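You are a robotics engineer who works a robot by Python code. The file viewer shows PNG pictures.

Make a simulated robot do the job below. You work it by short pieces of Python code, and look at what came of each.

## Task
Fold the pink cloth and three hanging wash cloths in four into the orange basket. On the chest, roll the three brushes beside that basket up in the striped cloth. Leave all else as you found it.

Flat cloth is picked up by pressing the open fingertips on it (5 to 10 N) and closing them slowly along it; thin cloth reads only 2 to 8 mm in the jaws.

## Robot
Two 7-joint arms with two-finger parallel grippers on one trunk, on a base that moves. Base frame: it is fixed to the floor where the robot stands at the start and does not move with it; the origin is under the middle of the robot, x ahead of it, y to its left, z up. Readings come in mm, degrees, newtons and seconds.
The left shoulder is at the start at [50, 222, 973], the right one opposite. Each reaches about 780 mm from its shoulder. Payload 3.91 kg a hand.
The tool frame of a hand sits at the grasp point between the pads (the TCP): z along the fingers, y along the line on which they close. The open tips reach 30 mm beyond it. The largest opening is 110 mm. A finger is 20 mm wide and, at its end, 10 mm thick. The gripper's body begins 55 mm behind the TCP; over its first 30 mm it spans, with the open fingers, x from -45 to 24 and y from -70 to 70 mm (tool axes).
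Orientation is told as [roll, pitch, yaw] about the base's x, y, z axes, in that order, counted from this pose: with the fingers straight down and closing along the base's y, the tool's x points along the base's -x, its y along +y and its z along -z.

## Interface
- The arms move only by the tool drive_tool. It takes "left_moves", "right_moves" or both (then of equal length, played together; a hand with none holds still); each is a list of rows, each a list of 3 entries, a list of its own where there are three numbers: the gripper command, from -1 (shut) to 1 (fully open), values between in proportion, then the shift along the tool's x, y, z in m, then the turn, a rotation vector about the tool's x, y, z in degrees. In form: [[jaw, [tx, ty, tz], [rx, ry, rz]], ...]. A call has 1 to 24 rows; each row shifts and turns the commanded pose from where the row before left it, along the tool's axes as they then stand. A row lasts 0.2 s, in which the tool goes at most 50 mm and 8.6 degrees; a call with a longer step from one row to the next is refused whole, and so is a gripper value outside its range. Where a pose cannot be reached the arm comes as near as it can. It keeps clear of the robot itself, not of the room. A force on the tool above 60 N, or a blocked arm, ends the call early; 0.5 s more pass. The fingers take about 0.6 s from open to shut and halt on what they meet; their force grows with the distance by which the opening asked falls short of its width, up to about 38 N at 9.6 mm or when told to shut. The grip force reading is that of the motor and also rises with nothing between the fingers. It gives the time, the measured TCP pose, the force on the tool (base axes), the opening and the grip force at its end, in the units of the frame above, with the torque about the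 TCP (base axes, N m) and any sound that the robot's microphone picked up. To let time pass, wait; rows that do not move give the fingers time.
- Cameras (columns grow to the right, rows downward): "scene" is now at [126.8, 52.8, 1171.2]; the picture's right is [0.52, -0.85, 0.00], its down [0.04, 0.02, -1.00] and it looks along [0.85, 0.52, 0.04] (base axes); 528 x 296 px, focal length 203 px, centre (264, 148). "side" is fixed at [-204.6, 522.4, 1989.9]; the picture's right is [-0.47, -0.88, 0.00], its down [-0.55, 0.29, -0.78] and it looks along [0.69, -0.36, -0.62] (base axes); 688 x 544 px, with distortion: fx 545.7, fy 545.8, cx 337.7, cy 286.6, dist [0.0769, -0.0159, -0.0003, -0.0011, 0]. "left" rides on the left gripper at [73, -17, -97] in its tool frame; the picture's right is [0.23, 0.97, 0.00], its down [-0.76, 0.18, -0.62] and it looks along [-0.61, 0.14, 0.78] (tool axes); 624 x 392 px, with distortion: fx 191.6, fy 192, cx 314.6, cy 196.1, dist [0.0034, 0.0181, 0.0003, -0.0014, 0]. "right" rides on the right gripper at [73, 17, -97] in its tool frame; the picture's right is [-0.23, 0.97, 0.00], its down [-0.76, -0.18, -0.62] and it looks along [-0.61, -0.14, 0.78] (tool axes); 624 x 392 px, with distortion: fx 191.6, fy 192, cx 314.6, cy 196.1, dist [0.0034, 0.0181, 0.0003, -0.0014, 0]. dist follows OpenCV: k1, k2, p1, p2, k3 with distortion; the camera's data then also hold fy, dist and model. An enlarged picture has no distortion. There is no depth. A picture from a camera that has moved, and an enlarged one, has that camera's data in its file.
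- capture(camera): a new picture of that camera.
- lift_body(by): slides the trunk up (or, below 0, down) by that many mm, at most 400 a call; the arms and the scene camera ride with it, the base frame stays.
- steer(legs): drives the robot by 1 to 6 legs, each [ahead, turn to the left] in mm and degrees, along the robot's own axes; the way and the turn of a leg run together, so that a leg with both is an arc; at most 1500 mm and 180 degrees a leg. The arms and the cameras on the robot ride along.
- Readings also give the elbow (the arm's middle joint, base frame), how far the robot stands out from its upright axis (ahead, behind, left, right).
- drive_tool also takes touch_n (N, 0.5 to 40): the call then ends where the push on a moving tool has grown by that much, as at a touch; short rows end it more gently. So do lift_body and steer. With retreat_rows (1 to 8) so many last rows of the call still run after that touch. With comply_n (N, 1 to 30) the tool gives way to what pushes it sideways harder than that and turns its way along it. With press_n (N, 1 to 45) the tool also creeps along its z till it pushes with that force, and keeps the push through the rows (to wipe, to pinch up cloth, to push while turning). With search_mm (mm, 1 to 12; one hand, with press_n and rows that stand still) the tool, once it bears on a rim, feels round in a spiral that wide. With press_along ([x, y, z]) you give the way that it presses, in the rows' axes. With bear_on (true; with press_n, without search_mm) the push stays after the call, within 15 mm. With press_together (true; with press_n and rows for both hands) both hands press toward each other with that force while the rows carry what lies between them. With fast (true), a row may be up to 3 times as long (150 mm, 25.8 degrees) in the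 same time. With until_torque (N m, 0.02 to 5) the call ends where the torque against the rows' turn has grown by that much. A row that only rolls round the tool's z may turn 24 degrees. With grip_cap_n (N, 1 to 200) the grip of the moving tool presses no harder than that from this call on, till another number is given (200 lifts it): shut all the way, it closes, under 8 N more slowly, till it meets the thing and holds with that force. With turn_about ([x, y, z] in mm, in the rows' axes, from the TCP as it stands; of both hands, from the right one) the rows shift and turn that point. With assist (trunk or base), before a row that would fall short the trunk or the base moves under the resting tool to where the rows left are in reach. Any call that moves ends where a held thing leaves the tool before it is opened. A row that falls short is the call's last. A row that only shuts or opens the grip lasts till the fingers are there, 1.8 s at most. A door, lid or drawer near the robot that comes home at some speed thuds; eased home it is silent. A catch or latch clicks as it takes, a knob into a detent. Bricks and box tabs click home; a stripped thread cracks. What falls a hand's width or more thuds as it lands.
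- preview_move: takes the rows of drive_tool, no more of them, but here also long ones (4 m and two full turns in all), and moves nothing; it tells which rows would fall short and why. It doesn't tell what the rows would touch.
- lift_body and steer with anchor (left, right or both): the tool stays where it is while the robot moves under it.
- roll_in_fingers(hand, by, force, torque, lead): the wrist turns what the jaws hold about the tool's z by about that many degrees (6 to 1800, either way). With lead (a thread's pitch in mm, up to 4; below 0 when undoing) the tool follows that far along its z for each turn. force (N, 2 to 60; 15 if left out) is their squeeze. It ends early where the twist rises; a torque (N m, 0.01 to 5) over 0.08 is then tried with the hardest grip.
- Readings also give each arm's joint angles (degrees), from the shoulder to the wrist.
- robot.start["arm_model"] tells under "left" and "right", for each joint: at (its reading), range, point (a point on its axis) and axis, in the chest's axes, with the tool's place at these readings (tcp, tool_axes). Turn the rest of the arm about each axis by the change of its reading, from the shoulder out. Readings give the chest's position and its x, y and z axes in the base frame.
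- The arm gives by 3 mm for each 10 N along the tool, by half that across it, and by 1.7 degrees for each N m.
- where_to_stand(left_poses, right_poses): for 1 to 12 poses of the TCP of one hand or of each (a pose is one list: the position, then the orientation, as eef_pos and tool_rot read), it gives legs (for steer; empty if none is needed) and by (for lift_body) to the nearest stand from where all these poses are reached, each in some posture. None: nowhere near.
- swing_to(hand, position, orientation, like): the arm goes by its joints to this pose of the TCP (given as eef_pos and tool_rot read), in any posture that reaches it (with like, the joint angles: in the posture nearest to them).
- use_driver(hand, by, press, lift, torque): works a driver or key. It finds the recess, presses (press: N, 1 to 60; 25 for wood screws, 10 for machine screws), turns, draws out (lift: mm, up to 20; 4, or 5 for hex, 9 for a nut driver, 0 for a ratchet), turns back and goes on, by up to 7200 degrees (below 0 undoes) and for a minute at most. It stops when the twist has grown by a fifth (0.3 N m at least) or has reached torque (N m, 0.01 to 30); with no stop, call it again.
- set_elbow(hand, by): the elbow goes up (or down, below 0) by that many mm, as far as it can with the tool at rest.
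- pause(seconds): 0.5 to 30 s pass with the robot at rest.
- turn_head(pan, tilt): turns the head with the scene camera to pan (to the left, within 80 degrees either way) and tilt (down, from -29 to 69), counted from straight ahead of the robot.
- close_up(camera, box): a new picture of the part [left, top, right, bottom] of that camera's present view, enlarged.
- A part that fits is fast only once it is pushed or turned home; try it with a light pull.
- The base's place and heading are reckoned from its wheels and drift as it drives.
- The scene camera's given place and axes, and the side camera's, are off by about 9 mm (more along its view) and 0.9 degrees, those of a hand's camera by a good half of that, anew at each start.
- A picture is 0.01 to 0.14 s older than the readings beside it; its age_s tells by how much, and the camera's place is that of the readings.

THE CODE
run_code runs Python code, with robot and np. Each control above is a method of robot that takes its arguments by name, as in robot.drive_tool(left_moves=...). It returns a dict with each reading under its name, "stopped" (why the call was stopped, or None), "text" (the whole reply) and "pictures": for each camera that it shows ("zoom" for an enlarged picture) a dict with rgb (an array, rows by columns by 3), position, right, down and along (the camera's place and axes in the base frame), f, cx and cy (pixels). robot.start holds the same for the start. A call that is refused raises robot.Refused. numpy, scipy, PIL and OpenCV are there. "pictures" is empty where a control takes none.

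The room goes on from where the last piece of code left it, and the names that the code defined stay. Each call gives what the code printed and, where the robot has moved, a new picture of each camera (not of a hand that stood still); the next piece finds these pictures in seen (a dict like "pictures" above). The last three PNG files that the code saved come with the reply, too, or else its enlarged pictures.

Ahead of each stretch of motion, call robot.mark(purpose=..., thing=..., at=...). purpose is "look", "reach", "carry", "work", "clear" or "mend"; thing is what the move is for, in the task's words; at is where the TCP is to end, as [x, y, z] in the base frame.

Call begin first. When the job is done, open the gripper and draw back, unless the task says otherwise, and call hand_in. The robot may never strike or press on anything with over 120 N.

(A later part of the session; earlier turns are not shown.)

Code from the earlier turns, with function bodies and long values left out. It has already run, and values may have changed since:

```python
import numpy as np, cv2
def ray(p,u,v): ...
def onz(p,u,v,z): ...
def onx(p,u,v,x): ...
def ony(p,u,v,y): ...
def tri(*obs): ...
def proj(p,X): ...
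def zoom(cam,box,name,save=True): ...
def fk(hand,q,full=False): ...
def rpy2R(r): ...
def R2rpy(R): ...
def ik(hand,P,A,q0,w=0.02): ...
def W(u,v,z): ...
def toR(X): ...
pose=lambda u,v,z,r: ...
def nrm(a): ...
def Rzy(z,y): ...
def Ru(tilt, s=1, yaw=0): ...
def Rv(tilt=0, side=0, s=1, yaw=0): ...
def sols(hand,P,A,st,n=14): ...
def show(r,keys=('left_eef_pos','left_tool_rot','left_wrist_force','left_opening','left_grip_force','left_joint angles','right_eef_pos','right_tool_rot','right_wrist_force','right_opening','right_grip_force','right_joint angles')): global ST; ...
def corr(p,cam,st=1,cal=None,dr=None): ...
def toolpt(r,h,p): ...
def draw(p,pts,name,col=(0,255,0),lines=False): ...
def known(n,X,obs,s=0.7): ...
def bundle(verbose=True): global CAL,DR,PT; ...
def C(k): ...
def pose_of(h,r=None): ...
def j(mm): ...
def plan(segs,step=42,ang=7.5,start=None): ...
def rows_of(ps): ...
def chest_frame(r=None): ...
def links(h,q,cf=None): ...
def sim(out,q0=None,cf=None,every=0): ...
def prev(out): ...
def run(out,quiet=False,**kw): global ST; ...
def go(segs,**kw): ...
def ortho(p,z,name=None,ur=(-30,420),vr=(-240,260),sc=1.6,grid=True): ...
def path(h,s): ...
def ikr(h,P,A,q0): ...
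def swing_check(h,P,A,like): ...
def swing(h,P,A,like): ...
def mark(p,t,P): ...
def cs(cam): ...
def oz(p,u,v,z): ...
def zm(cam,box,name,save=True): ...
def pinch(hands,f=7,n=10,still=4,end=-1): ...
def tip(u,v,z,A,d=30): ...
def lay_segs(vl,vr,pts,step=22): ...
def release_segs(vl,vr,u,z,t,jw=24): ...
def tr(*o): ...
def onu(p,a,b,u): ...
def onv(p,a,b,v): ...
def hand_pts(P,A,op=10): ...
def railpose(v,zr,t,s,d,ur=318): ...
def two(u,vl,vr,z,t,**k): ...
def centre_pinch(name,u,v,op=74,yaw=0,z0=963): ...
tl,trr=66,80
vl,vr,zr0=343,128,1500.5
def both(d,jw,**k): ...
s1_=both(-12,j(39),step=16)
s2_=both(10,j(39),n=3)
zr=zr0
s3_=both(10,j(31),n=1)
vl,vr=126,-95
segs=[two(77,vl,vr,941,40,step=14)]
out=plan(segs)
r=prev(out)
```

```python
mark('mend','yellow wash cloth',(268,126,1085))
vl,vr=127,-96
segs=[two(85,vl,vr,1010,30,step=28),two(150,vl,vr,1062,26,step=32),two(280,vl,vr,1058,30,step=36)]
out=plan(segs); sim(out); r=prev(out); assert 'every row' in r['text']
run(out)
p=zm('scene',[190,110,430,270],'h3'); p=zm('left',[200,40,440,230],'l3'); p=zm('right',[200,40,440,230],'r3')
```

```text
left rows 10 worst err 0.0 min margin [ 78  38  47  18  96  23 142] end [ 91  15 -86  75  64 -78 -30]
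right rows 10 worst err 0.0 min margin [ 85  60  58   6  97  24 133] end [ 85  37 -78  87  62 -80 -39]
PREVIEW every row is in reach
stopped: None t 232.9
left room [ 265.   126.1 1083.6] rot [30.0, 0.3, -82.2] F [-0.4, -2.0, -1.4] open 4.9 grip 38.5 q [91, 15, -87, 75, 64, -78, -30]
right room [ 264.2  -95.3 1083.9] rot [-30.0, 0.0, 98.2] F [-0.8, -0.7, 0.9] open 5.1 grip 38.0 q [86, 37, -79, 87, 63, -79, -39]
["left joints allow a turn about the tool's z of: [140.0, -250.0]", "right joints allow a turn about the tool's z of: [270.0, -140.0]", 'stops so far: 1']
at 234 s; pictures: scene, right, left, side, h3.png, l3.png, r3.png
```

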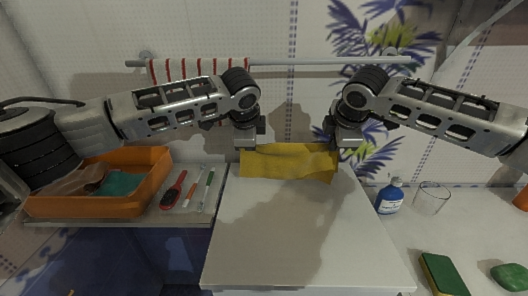

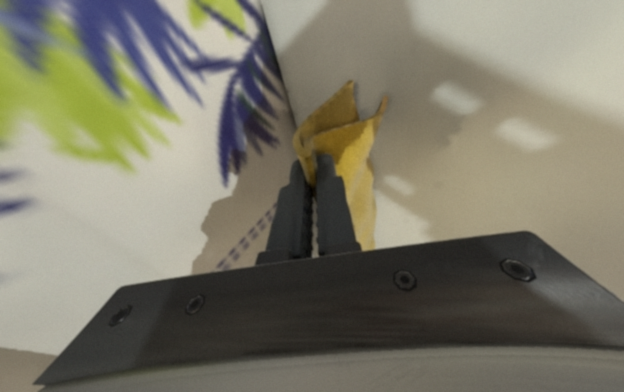

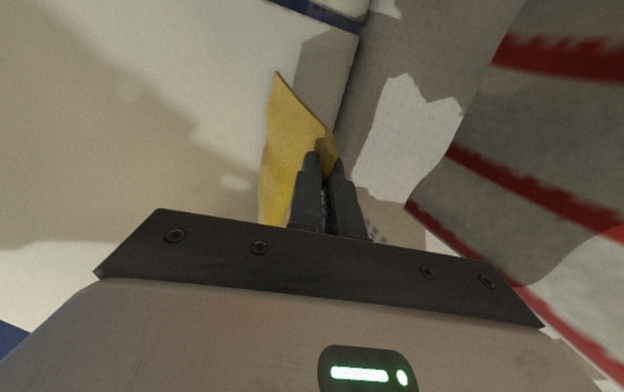

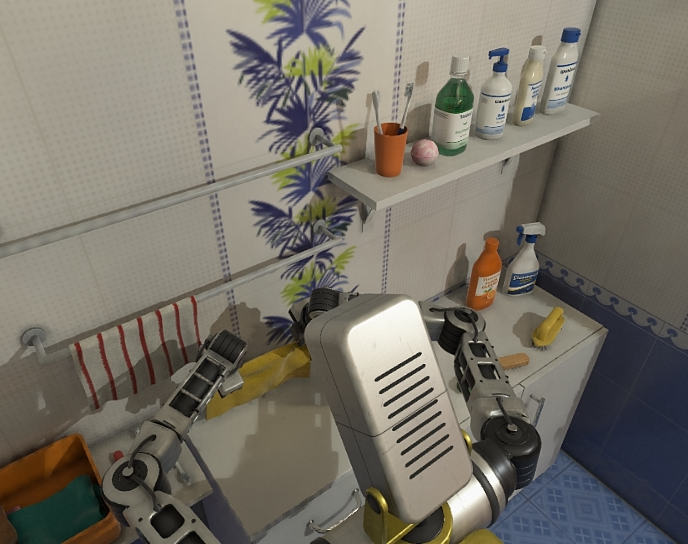

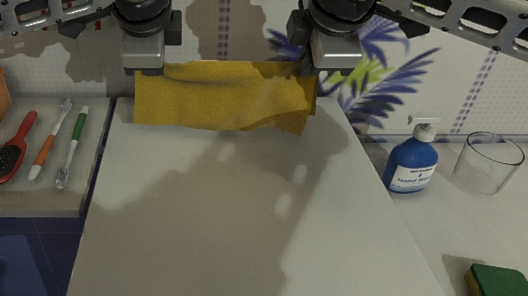

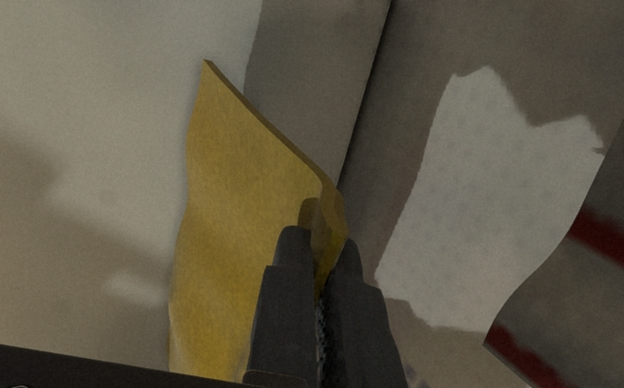

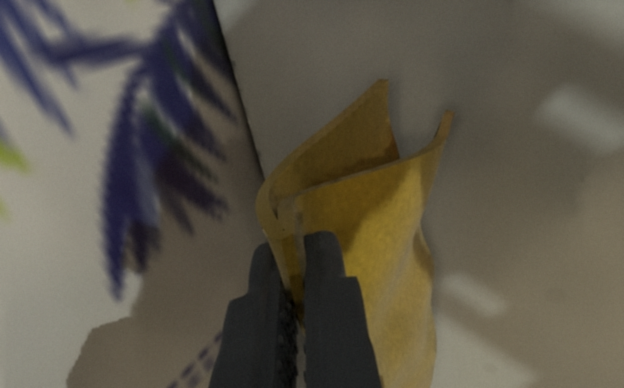

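```python
h3,l3,r3=C('h3'),C('l3'),C('r3')
print(tr((h3,134,123),(l3,206,61)),tr((h3,301,135),(r3,449,113)),tr((h3,314,115),(r3,385,80)))
```

```text
(array([273.1, 162.6, 956.5]), [0.8, 0.8]) (array([ 260.1, -106.3,  943.4]), [1.4, 1.4]) (array([ 280.5, -128.2,  967.5]), [1.5, 1.5])
at 234 s; pictures: none, as the robot has not moved
```

```python
mark('work','yellow wash cloth',(80,107,962))
vl,vr=107,-116
segs=[two(u,vl,vr,z,t,step=20) for u,z,t in[(280,1029,17),(235,1024,18),(195,1006,27),(155,979,37),(122,954,43),(99,941,45)]]
out=plan(segs); sim(out); r=prev(out); assert 'every row' in r['text']
run(out)
p=zm('scene',[190,150,430,290],'h3'); p=zm('left',[240,60,440,200],'l3'); p=zm('right',[200,70,400,210],'r3')
```

```text
left rows 16 worst err 0.0 min margin [ 80  28  43  23  90  23 131] end [  76   21 -104  121   25  -92   15]
right rows 16 worst err 0.0 min margin [ 84  56  57   8  91  30 122] end [ 61  60 -90 136  16 -78  -3]
PREVIEW every row is in reach
stopped: None t 239.3
left room [ 78.1 106.9 962.9] rot [45.0, -0.2, -82.4] F [1.3, -1.3, -0.2] open 4.9 grip 37.6 q [77, 21, -104, 121, 26, -92, 15]
right room [  77.3 -115.6  962. ] rot [-44.9, -0.1, 97.3] F [0.0, 0.1, 1.0] open 5.1 grip 37.6 q [62, 60, -91, 136, 16, -78, -2]
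["left joints allow a turn about the tool's z of: [240.0, -220.0]", "right joints allow a turn about the tool's z of: [250.0, -200.0]", 'stops so far: 1']
at 239 s; pictures: scene, right, left, side, h3.png, l3.png, r3.png
```

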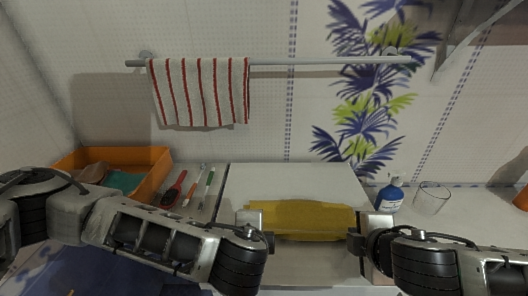

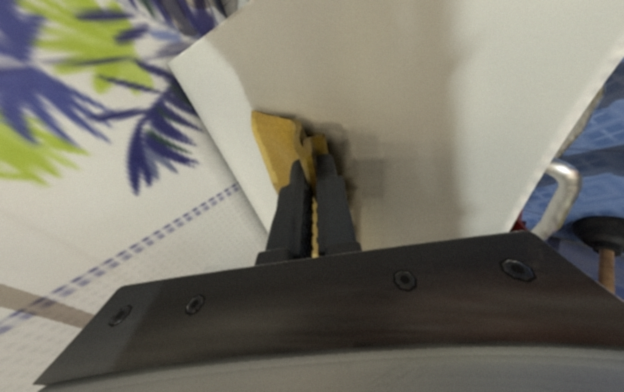

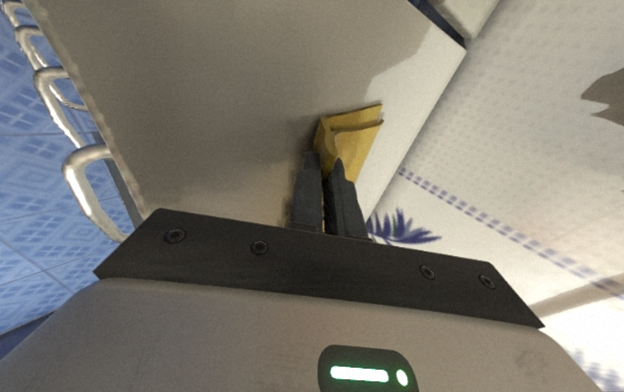

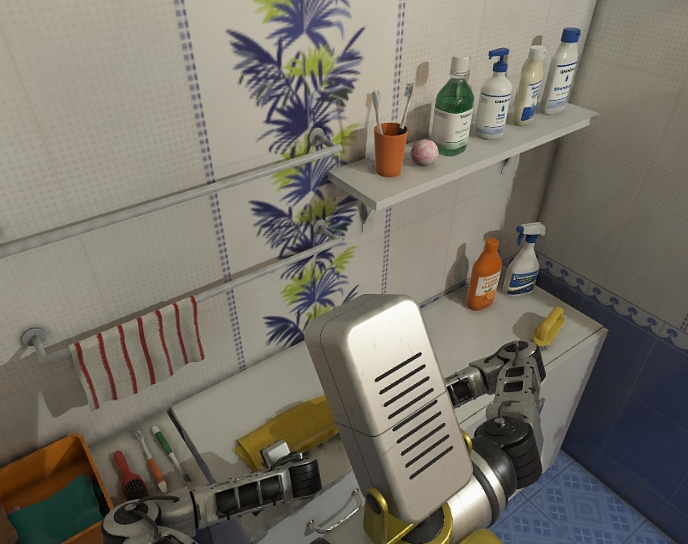

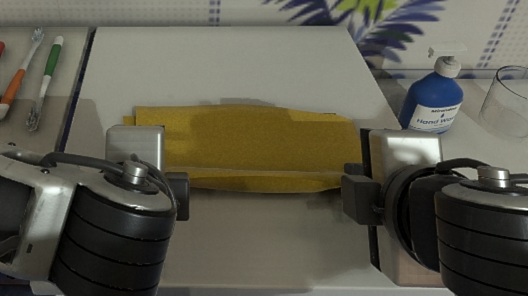

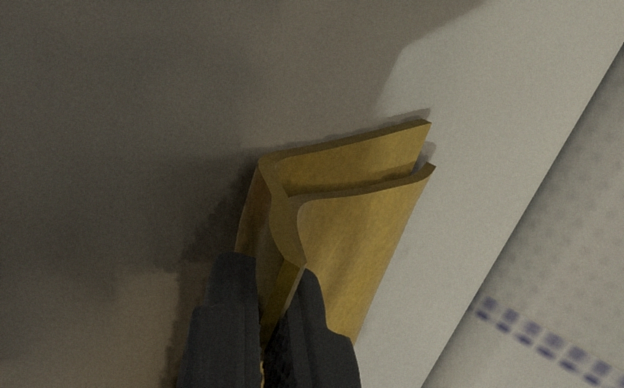

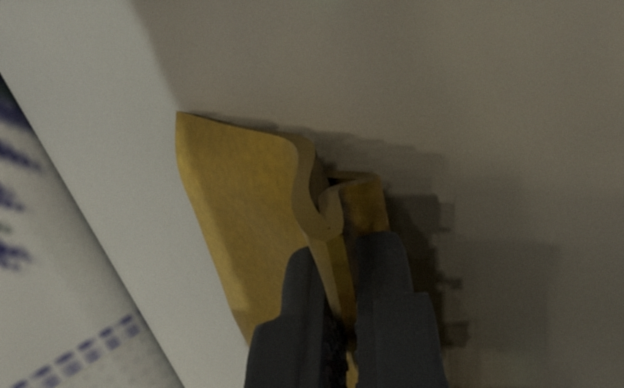

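```python
mark('clear','yellow wash cloth',(80,120,1040))
segs=release_segs(vl,vr,99,941,45)+[dict(left=((75,120,1040),Ru(15,1,yaw=15),j(50)),right=((75,-165,1090),Ru(22,-1),j(40)))]
out=plan(segs); r=prev(out); run(out)
p=zm('scene',[190,150,430,290],'h3',False); ortho(p,930,'o1'); p=zm('right',[230,90,410,220],'r3'); p=zm('left',[240,60,440,200],'l3')
```

```text
PREVIEW every row is in reach
stopped: None t 242.5
left room [  74.4  119.6 1039.8] rot [15.0, 0.1, -67.3] F [-0.6, -2.7, -0.2] open 50.4 grip 0.1 q [82, 21, -81, 110, 70, -101, 9]
right room [  75.6 -164.  1089.5] rot [-22.1, 0.3, 98.0] F [-0.2, -0.2, 0.3] open 40.0 grip 0.0 q [84, 66, -73, 130, 75, -91, -28]
["left joints allow a turn about the tool's z of: [180.0, -170.0]", "right joints allow a turn about the tool's z of: [200.0, -140.0]", 'stops so far: 1']
at 243 s; pictures: scene, right, left, side, o1.png, r3.png, l3.png
```

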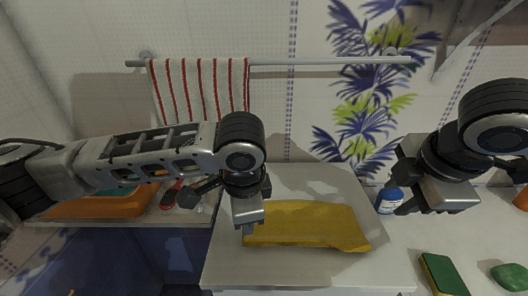

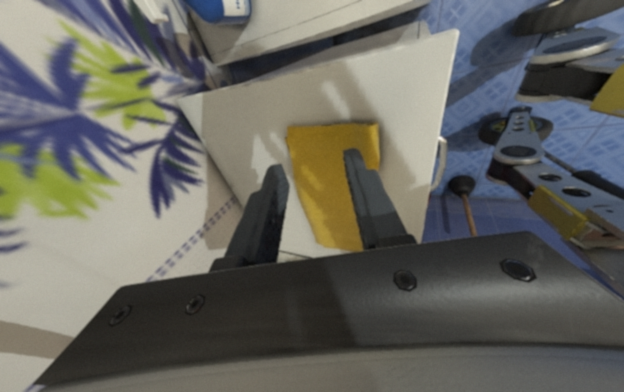

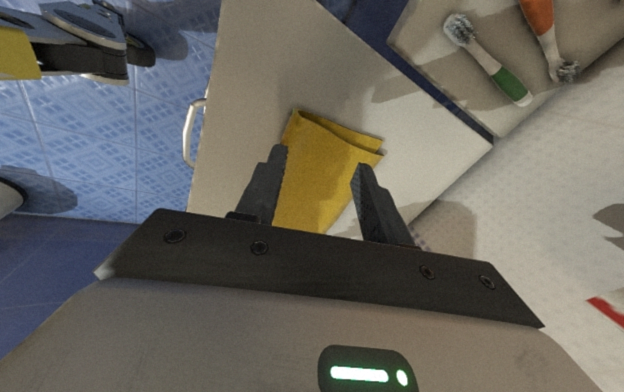

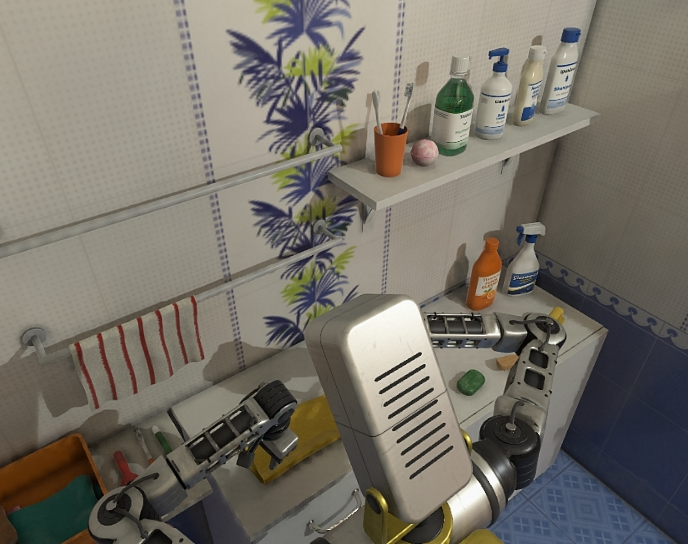

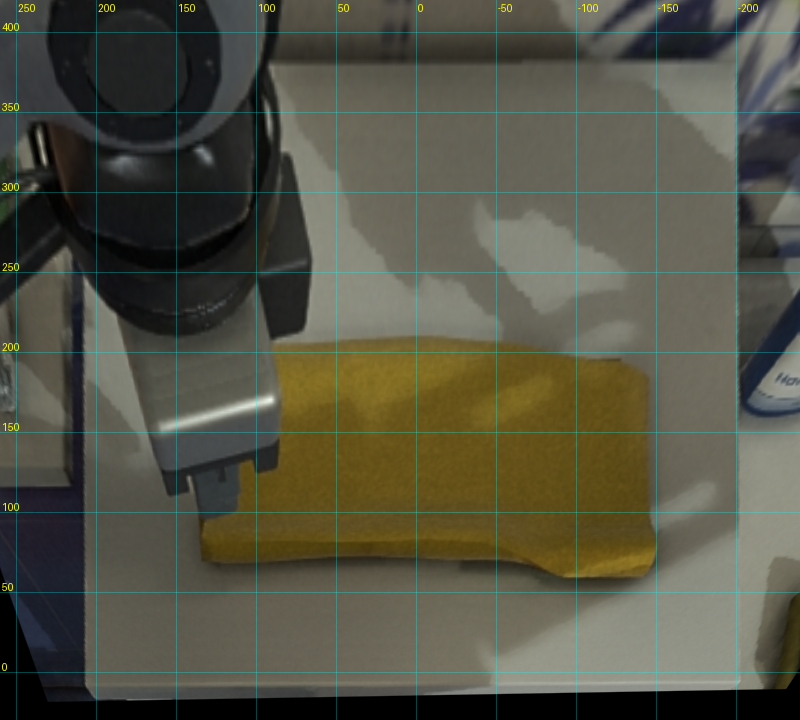

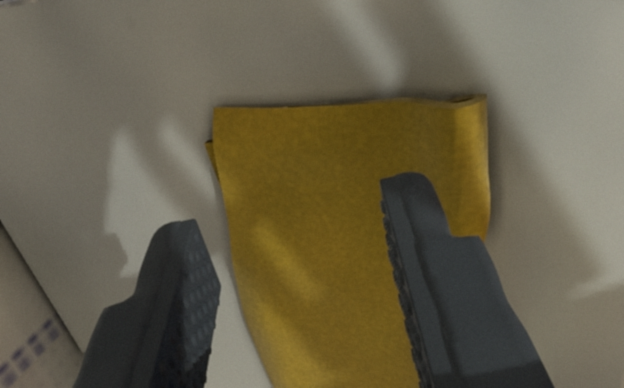

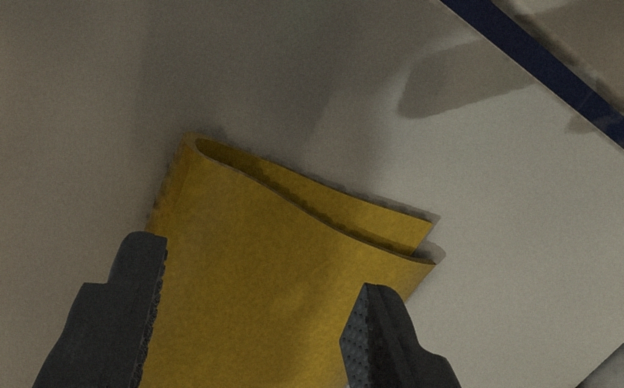

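```python
r=centre_pinch('yellow wash cloth',127,-5)
p=zm('scene',[190,150,430,290],'h4')
assert r['left_opening']>7.5
vb=478
mark('carry','yellow wash cloth',(190,vb,1000))
segs=[dict(left=((127,-5,1095),),step=28),dict(left=((150,130,1165),Rv(8,yaw=30))),dict(left=((180,370,1175),Ru(20,-1,yaw=-15))),dict(left=tip(260,vb,1125,Ru(26,-1))),dict(left=tip(335,vb,1085,Ru(30,-1)),step=28)]
out=plan(segs); sim(out); r=prev(out)
for P,A,_ in out['left'][-4:]:
    hp=hand_pts(P,A); print(P.round(),'camera',hp[-4:].round().tolist())
if 'every row' in r['text']:
    run(out)
    p=zm('scene',[60,105,220,215],'h3'); p=zm('left',[230,20,500,260],'l3')
```

```text
PREVIEW every row is in reach
["left joints allow a turn about the tool's z of: [240.0, -110.0]", 'stops so far: 1']
stopped: None t 254.0
left room [128.   -4.5 957.5] rot [-0.3, 0.0, 7.5] F [-1.8, 0.0, 8.0] open 9.4 grip 38.2 q [72, -6, -78, 64, 68, -94, 66]
right room [  75.1 -164.1 1089.7] rot [-22.2, 0.3, 98.0] F [-1.5, 0.1, 1.5] open 40.0 grip 0.0 q [84, 66, -73, 130, 75, -91, -28]
['chest axes: [[0.9877, 0.1566, 0.0007], [-0.1566, 0.9877, -0.0002], [-0.0007, 0.0001, 1.0]]', 'head pan, tilt: [0.0, 32.9]', 'stops so far: 1']
left rows 24 worst err 0.0 min margin [76 16 70 48 81  3 62] end [ 86  41 -67  50  71 -74  95]
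PREVIEW every row is in reach
[ 247.  478. 1152.] camera [[246.0, 378.0, 1241.0], [226.0, 378.0, 1281.0], [178.0, 378.0, 1207.0], [158.0, 378.0, 1248.0]]
[ 271.  478. 1138.] camera [[268.0, 378.0, 1227.0], [248.0, 378.0, 1267.0], [201.0, 378.0, 1192.0], [180.0, 378.0, 1232.0]]
[ 296.  478. 1125.] camera [[291.0, 378.0, 1213.0], [269.0, 378.0, 1253.0], [224.0, 378.0, 1177.0], [202.0, 378.0, 1216.0]]
[ 320.  478. 1111.] camera [[313.0, 378.0, 1199.0], [290.0, 378.0, 1238.0], [247.0, 378.0, 1161.0], [225.0, 378.0, 1200.0]]
stopped: None t 259.4
left room [ 316.8  479.1 1108.2] rot [-30.0, -0.2, 98.2] F [0.8, -1.9, 0.5] open 7.8 grip 33.5 q [90, 43, -76, 52, 77, -71, 97]
right room [  75.5 -164.2 1089.5] rot [-22.1, 0.3, 98.0] F [-0.3, -0.3, 0.3] open 40.0 grip 0.0 q [84, 66, -73, 129, 75, -91, -28]
["left joints allow a turn about the tool's z of: [270.0, -70.0]", 'stops so far: 1']
  !! left off target by [-3.2  1.1 -2.8]
at 261 s; pictures: scene, left, side, h4.png, h3.png, l3.png
```

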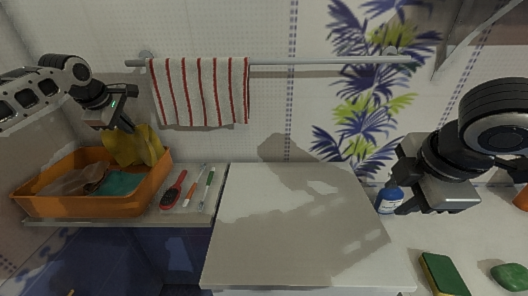

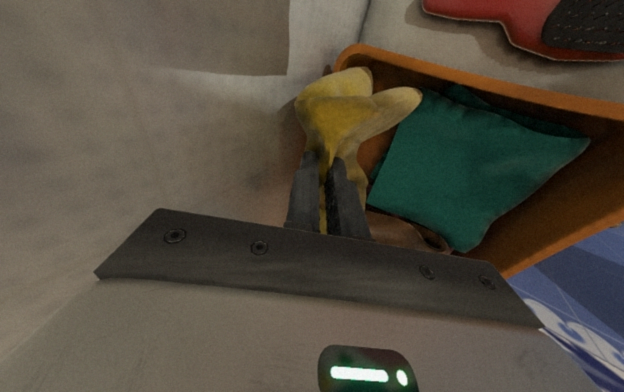

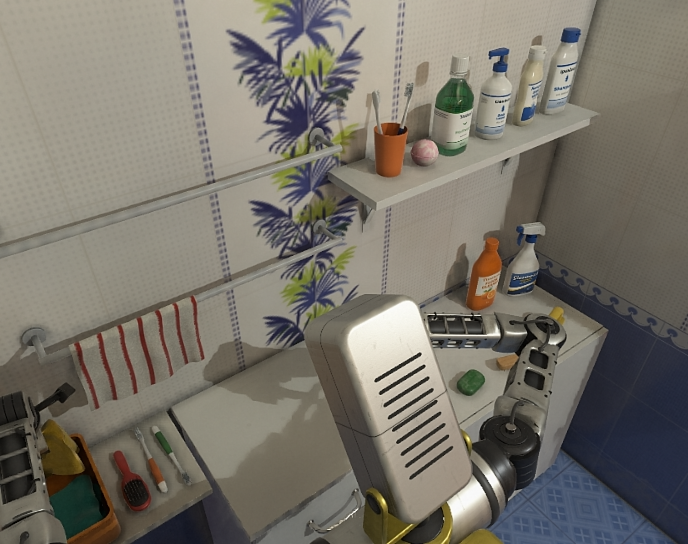

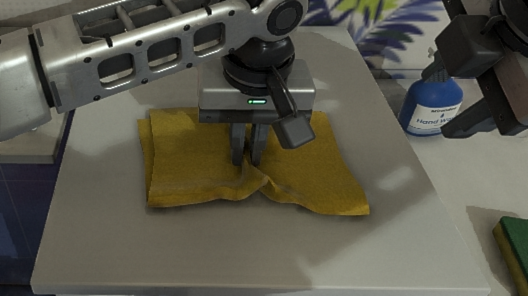

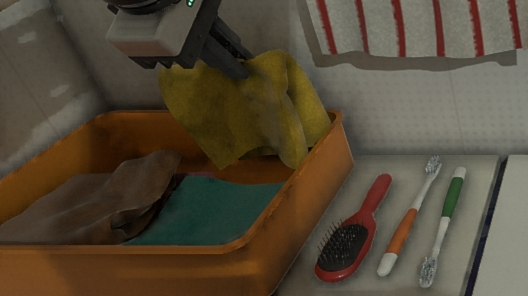

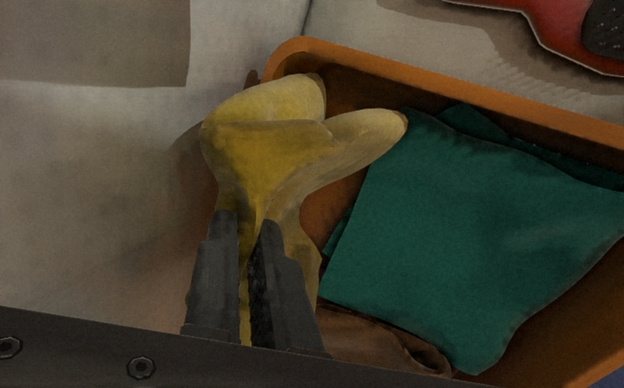

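```python
h3,l3=C('h3'),C('l3')
print('near R',tr((h3,299,169),(l3,407,120)))
print('far R',tr((h3,322,143),(l3,322,80)))
print('low L',tr((h3,222,170),(l3,322,258)))
```

```text
near R (array([294.2, 428. , 972.6]), [2.8, 2.8])
far R (array([348.5, 424.3, 972.1]), [4.9, 4.9])
low L (array([304.1, 532.6, 961.9]), [1.0, 1.0])
at 261 s; pictures: none, as the robot has not moved
```

```python
vb=480
segs=[dict(left=tip(u,vb,z,Ru(t,-1)),step=17) for u,z,t in[(336,1054,27),(290,1050,27),(248,1034,27),(215,1002,26),(195,974,24)]]
out=plan(segs); sim(out); r=prev(out); assert 'every row' in r['text']
run(out)
p=zm('side',[0,430,140,544],'s3'); p=zm('left',[130,0,450,240],'l3')
```

```text
left rows 13 worst err 0.0 min margin [81 62 67 42 85 44 58] end [ 76  68 -80  91  75 -65 114]
PREVIEW every row is in reach
stopped: None t 264.4
left room [ 183.1  479.4 1001.6] rot [-24.2, 0.2, 97.7] F [0.2, -0.3, 1.1] open 7.8 grip 33.3 q [76, 68, -80, 92, 75, -64, 114]
right room [  75.7 -164.3 1089.4] rot [-22.1, 0.3, 98.0] F [-1.0, -0.7, 0.7] open 40.0 grip 0.0 q [84, 66, -73, 130, 75, -91, -28]
["left joints allow a turn about the tool's z of: [280.0, -60.0]", 'stops so far: 1']
at 264 s; pictures: scene, left, side, s3.png, l3.png
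```

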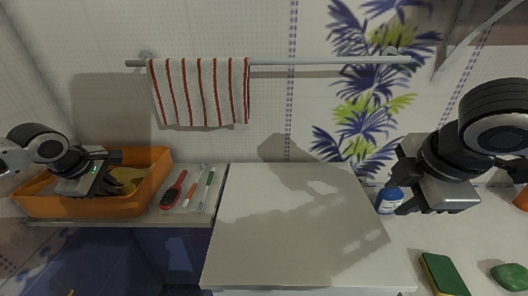

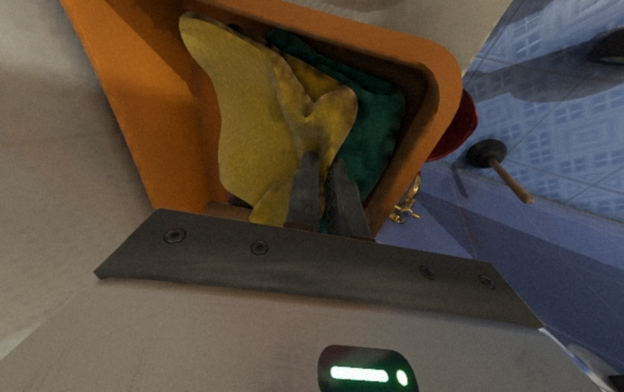

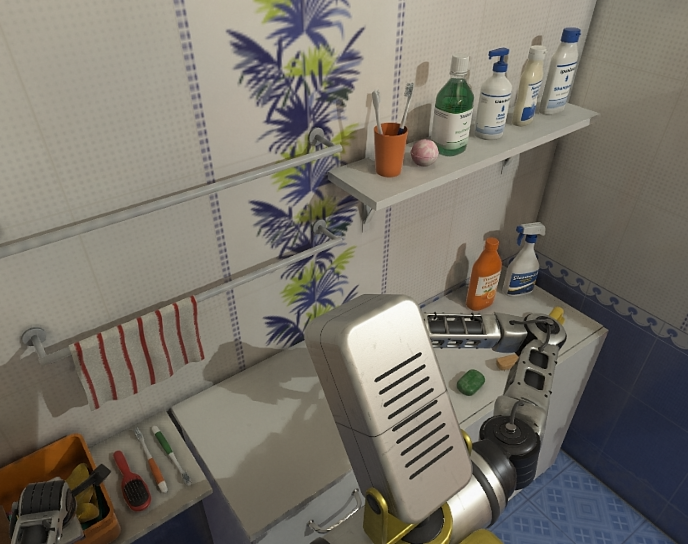

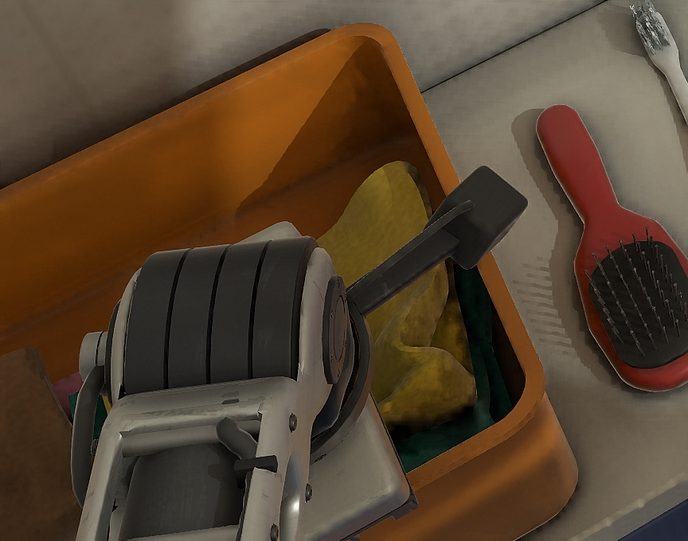

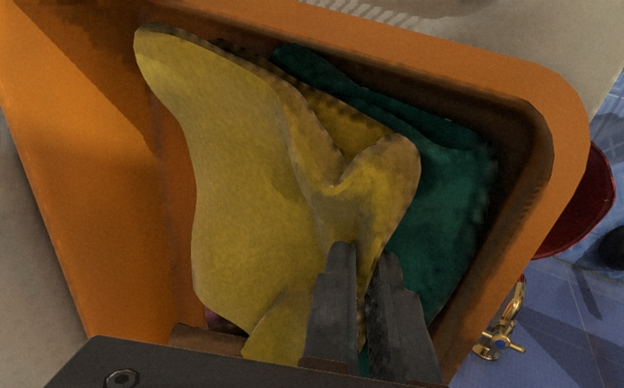

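```python
mark('clear','yellow wash cloth',(185,490,1120))
segs=[dict(left=(None,None,j(25)),n=2),dict(left=tip(180,vb,1012,Ru(22,-1)),step=16),dict(left=((185,500,1120),Ru(18,-1),j(50)))]
out=plan(segs); run(out)
p=zm('scene',[35,140,175,220],'h3'); p=zm('left',[170,0,450,230],'l3'); p=zm('side',[0,450,120,544],'s3')
```

```text
stopped: None t 266.9
left room [ 185.2  500.4 1120.6] rot [-18.0, 0.0, 97.4] F [1.6, -1.3, -1.3] open 50.4 grip 0.1 q [90, 64, -75, 82, 83, -88, 105]
right room [  75.7 -164.3 1089.3] rot [-22.1, 0.3, 98.0] F [-1.0, -0.8, 0.7] open 40.0 grip 0.1 q [84, 66, -73, 130, 75, -91, -28]
["left joints allow a turn about the tool's z of: [270.0, -60.0]", 'stops so far: 1']
at 267 s; pictures: scene, left, side, h3.png, l3.png, s3.png
```

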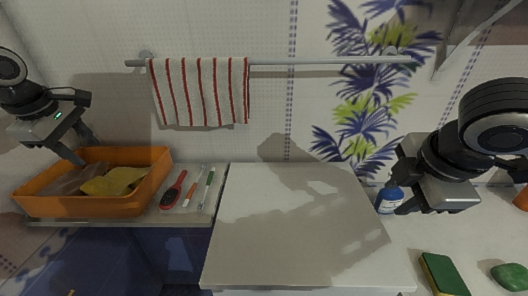

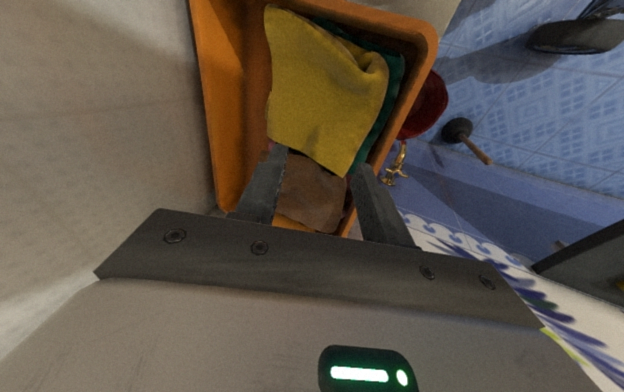

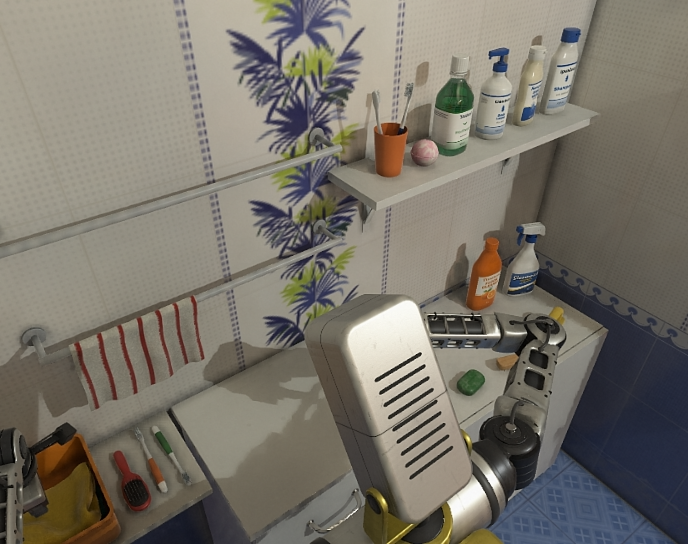

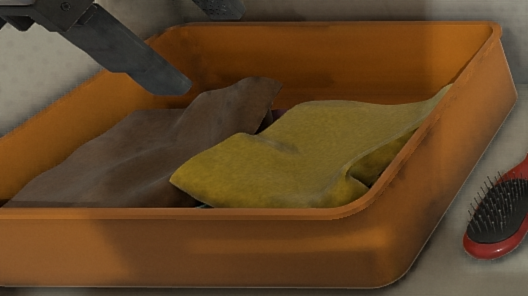

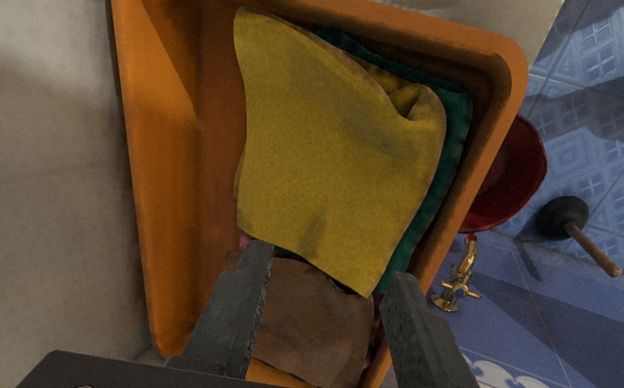

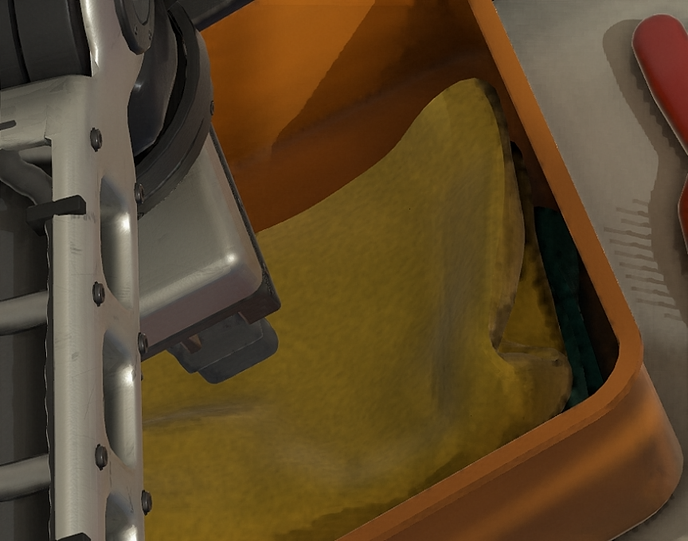

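```python
p=zm('scene',[215,50,285,135],'st1'); p=zm('side',[55,330,135,420],'st2'); p=zm('side',[100,415,205,520],'br1')
```

```text
at 267 s; pictures: st1.png, st2.png, br1.png
```

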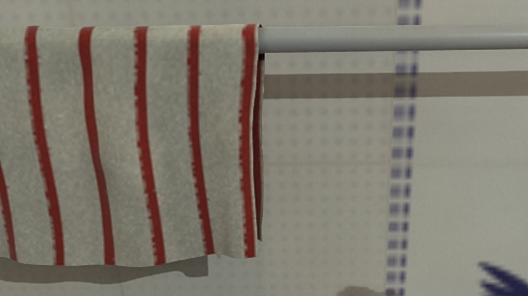

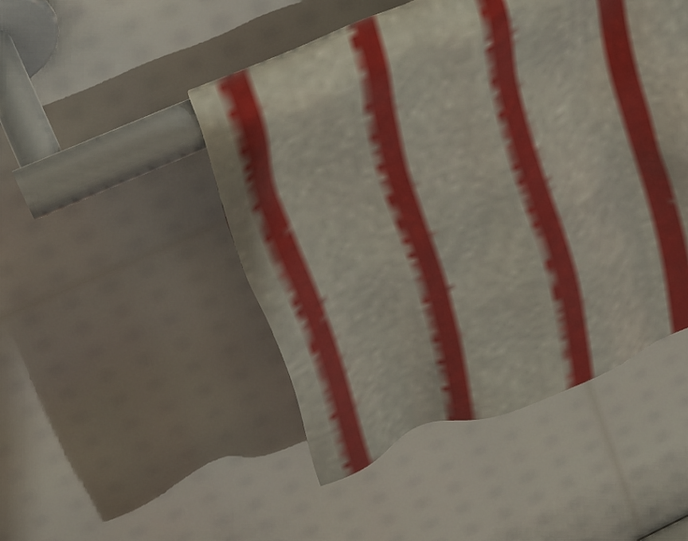

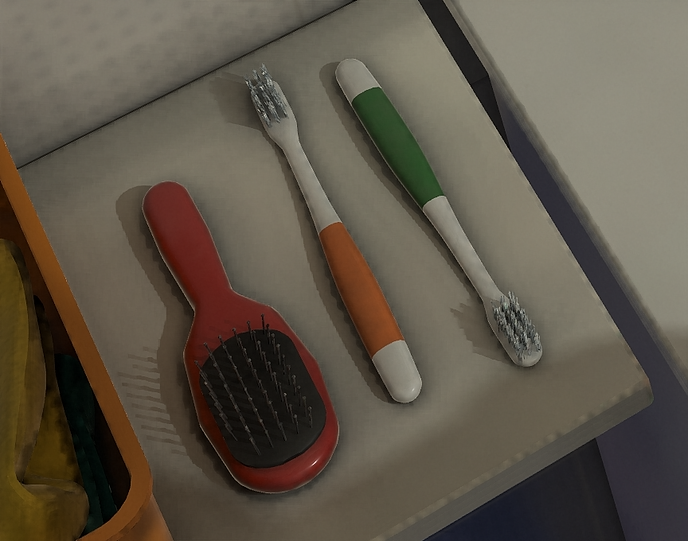

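```python
st1=C('st1')
print('front BR',onu(st1,256,257,304.4),'back BR',[onu(st1,262,240,u) for u in(315,325,335,345)], 'top',onu(st1,261,25,318))
print('shadow-free left', tr((C('st2'),319,485),(C('t3'),141,251)))
for t in(115,125):
    segs=[dict(left=((150,420,1130),Rv(55),j(40)),right=((130,0,1100),Ru(70,-1))),
          dict(left=(*tip(270,348,1085,Ru(t,1)),j(36)),right=(*tip(262,152,1090,Ru(t,-1)),j(36))),
          dict(left=tip(322,348,1125,Ru(t,1)),right=tip(314,152,1130,Ru(t,-1)))]
    out=plan(segs); qs=sim(out)
    for h in qs: print(h,links(h,qs[h][-1])[2][[3,5]].round().tolist())
```

```text
front BR [ 304.4  131.5 1114.9] back BR [array([ 315. ,  127.2, 1124.4]), array([ 325. ,  128.3, 1119.9]), array([ 335. ,  129.4, 1115.4]), array([ 345. ,  130.5, 1110.8])] top [ 318.   119.8 1278.9]
shadow-free left (array([ 314. ,  371.1, 1106. ]), [1.1, 1.1])
left rows 29 worst err 0.0 min margin [80 64 41 17 83 29 70] end [  75   47 -104   86  -58  -64   49]
right rows 29 worst err 0.0 min margin [ 87  17  37   7  93  16 145] end [  75   -6 -106   60  -37  -81   27]
left [[-85.0, 504.0, 1158.0], [123.0, 348.0, 1032.0]]
right [[3.0, -94.0, 1138.0], [115.0, 152.0, 1037.0]]
left rows 30 worst err 0.0 min margin [80 64 39 17 83 29 70] end [  72   41 -106   76  -66  -74   57]
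right rows 30 worst err 0.0 min margin [ 87  12  35   7  93  16 136] end [  71  -11 -110   46  -46  -83   36]
left [[-69.0, 482.0, 1144.0], [142.0, 348.0, 999.0]]
right [[-8.0, -70.0, 1122.0], [134.0, 152.0, 1004.0]]
at 267 s; pictures: none, as the robot has not moved
```

```python
def lowtip(u,v,z,t,s,op):
    n=np.array([np.cos(np.radians(t)),0,np.sin(np.radians(t))])
    return (*tip(*(np.array([u,v,z])+n*op/2),Ru(t,s)),j(op))
mark('reach','striped cloth',lowtip(325,349,1103,115,1,50)[0])
segs=[dict(left=((165,430,1165),Rv(62),j(50)),right=((130,0,1120),Ru(68,-1))),
      dict(left=lowtip(280,349,1101,115,1,50),right=lowtip(272,153,1108,115,-1,50))]
out=plan(segs,ang=8.4); qs=sim(out); r=prev(out)
for h in qs:
    print(h,'min z of hand',min(hand_pts(P,A,50)[:,2].min() for P,A,_ in out[h]).round(),'min wrist z',min(links(h,q)[2][5][2] for q in qs[h]).round())
if 'every row' in r['text'] and len(out['left'])<=27:
    run(out)
    p=zm('left',[200,40,460,220],'l3'); p=zm('right',[180,40,440,220],'r3'); p=zm('side',[50,320,230,440],'s3')
```

```text
left rows 25 worst err 0.0 min margin [79 64 44 19 84 29 70] end [  72   54 -103   99  -59  -69   43]
right rows 25 worst err 0.0 min margin [ 87  20  38   8  93  15 148] end [  76   -3 -109   74  -35  -92   22]
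PREVIEW every row is in reach
left min z of hand 1008.0 min wrist z 1031.0
right min z of hand 1015.0 min wrist z 1038.0
stopped: None t 272.9
left room [ 242.4  349.2 1109.6] rot [114.9, 0.4, -82.2] F [0.9, -1.2, 1.0] open 50.4 grip 0.1 q [73, 54, -104, 99, -59, -69, 43]
right room [ 235.3  153.4 1119.5] rot [-115.3, -0.1, 97.3] F [1.0, -1.9, 0.7] open 49.1 grip 0.0 q [76, -3, -108, 74, -36, -92, 22]
["left joints allow a turn about the tool's z of: [230.0, -130.0]", "right joints allow a turn about the tool's z of: [170.0, -220.0]", 'stops so far: 1']
at 273 s; pictures: scene, right, left, side, l3.png, r3.png, s3.png
```

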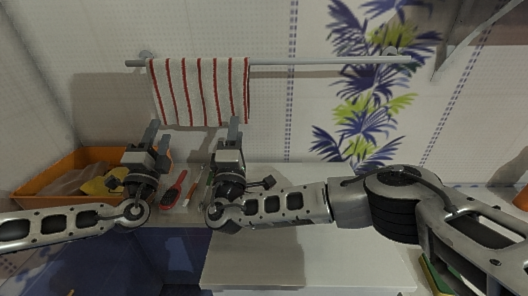

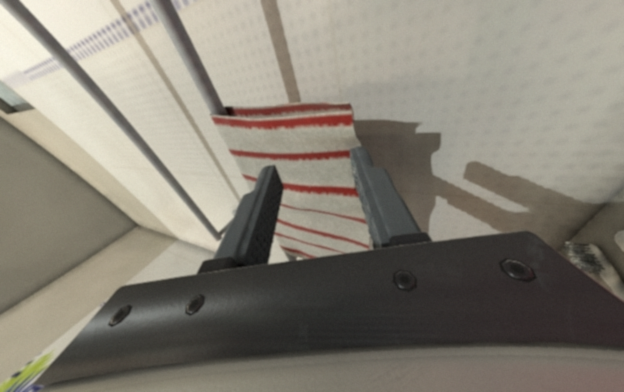

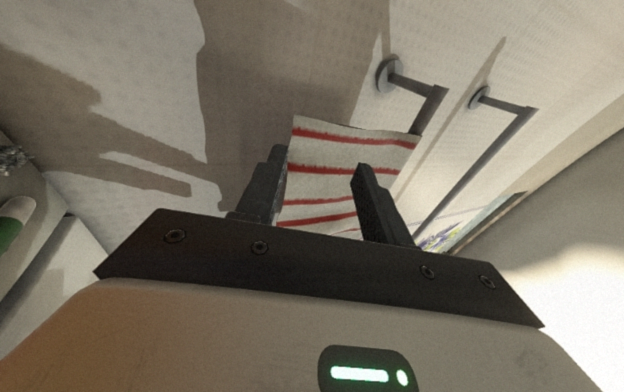

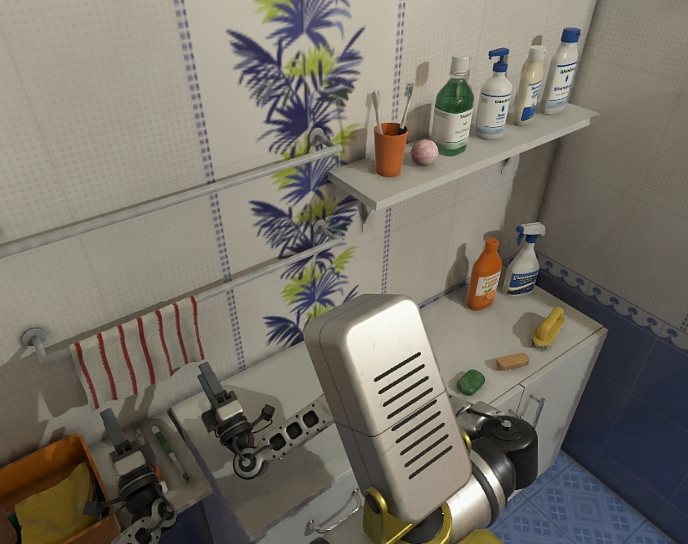

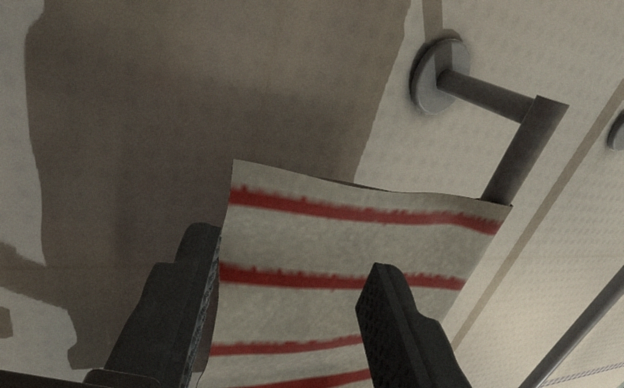

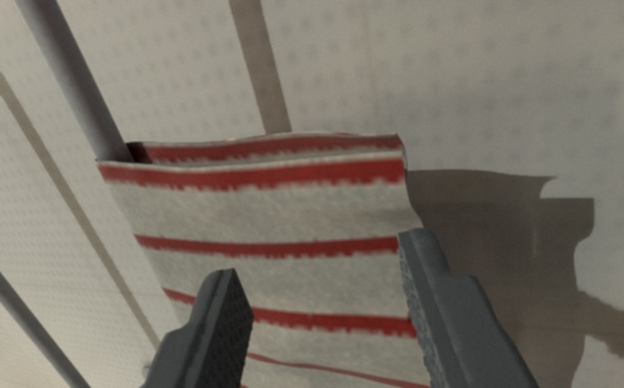

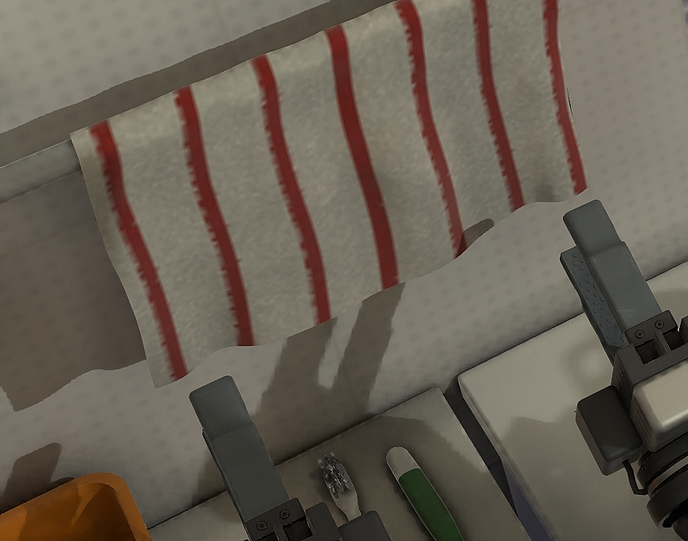

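```python
p=zm('right',[320,85,410,175],'r4'); p=zm('left',[255,100,375,190],'l4'); p=zm('scene',[215,95,265,135],'h4')
r3,l3,s3,st1=C('r3'),C('l3'),C('s3'),C('st1')
print('front BR',tr((r3,401,149),(s3,587,190),(st1,256,257)),'back BR',tr((r3,398,133),(st1,262,240)))
print('front BL',tr((l3,234,159),(s3,157,388)))
```

```text
front BR (array([ 303.6,  130.7, 1115.1]), [2.4, 1.8, 0.8]) back BR (array([ 320.8,  127.9, 1121.8]), [0.0, 0.0])
front BL (array([ 306.3,  370.4, 1111.7]), [0.3, 0.3])
at 273 s; pictures: r4.png, l4.png, h4.png
```

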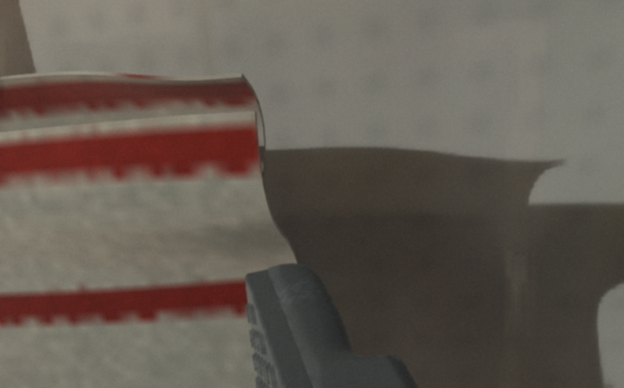

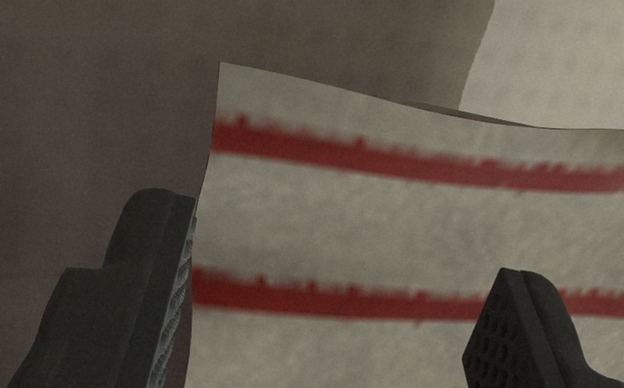

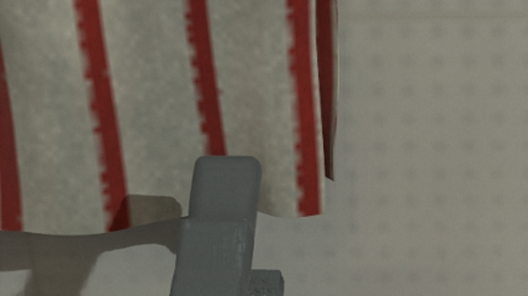

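```python
mark('reach','striped cloth',lowtip(316,138,1119,115,-1,50)[0])
out=plan([dict(right=lowtip(300,138,1107,115,-1,50),step=16),dict(right=lowtip(316,138,1110,115,-1,50),step=10)]); r=prev(out); assert 'every row' in r['text']
run(out)
p=zm('right',[280,80,420,200],'r4'); p=zm('scene',[215,95,275,145],'h4')
```

```text
PREVIEW every row is in reach
stopped: None t 274.1
left room [ 242.2  349.  1109.5] rot [114.8, 0.2, -82.2] F [1.2, -1.0, 1.1] open 50.4 grip 0.1 q [73, 54, -104, 99, -59, -69, 43]
right room [ 277.8  137.4 1119.2] rot [-114.7, -0.1, 97.8] F [1.4, -2.3, 0.3] open 49.1 grip 0.0 q [77, -2, -108, 66, -35, -85, 27]
["right joints allow a turn about the tool's z of: [160.0, -220.0]", 'stops so far: 1']
at 274 s; pictures: scene, right, side, r4.png, h4.png
```

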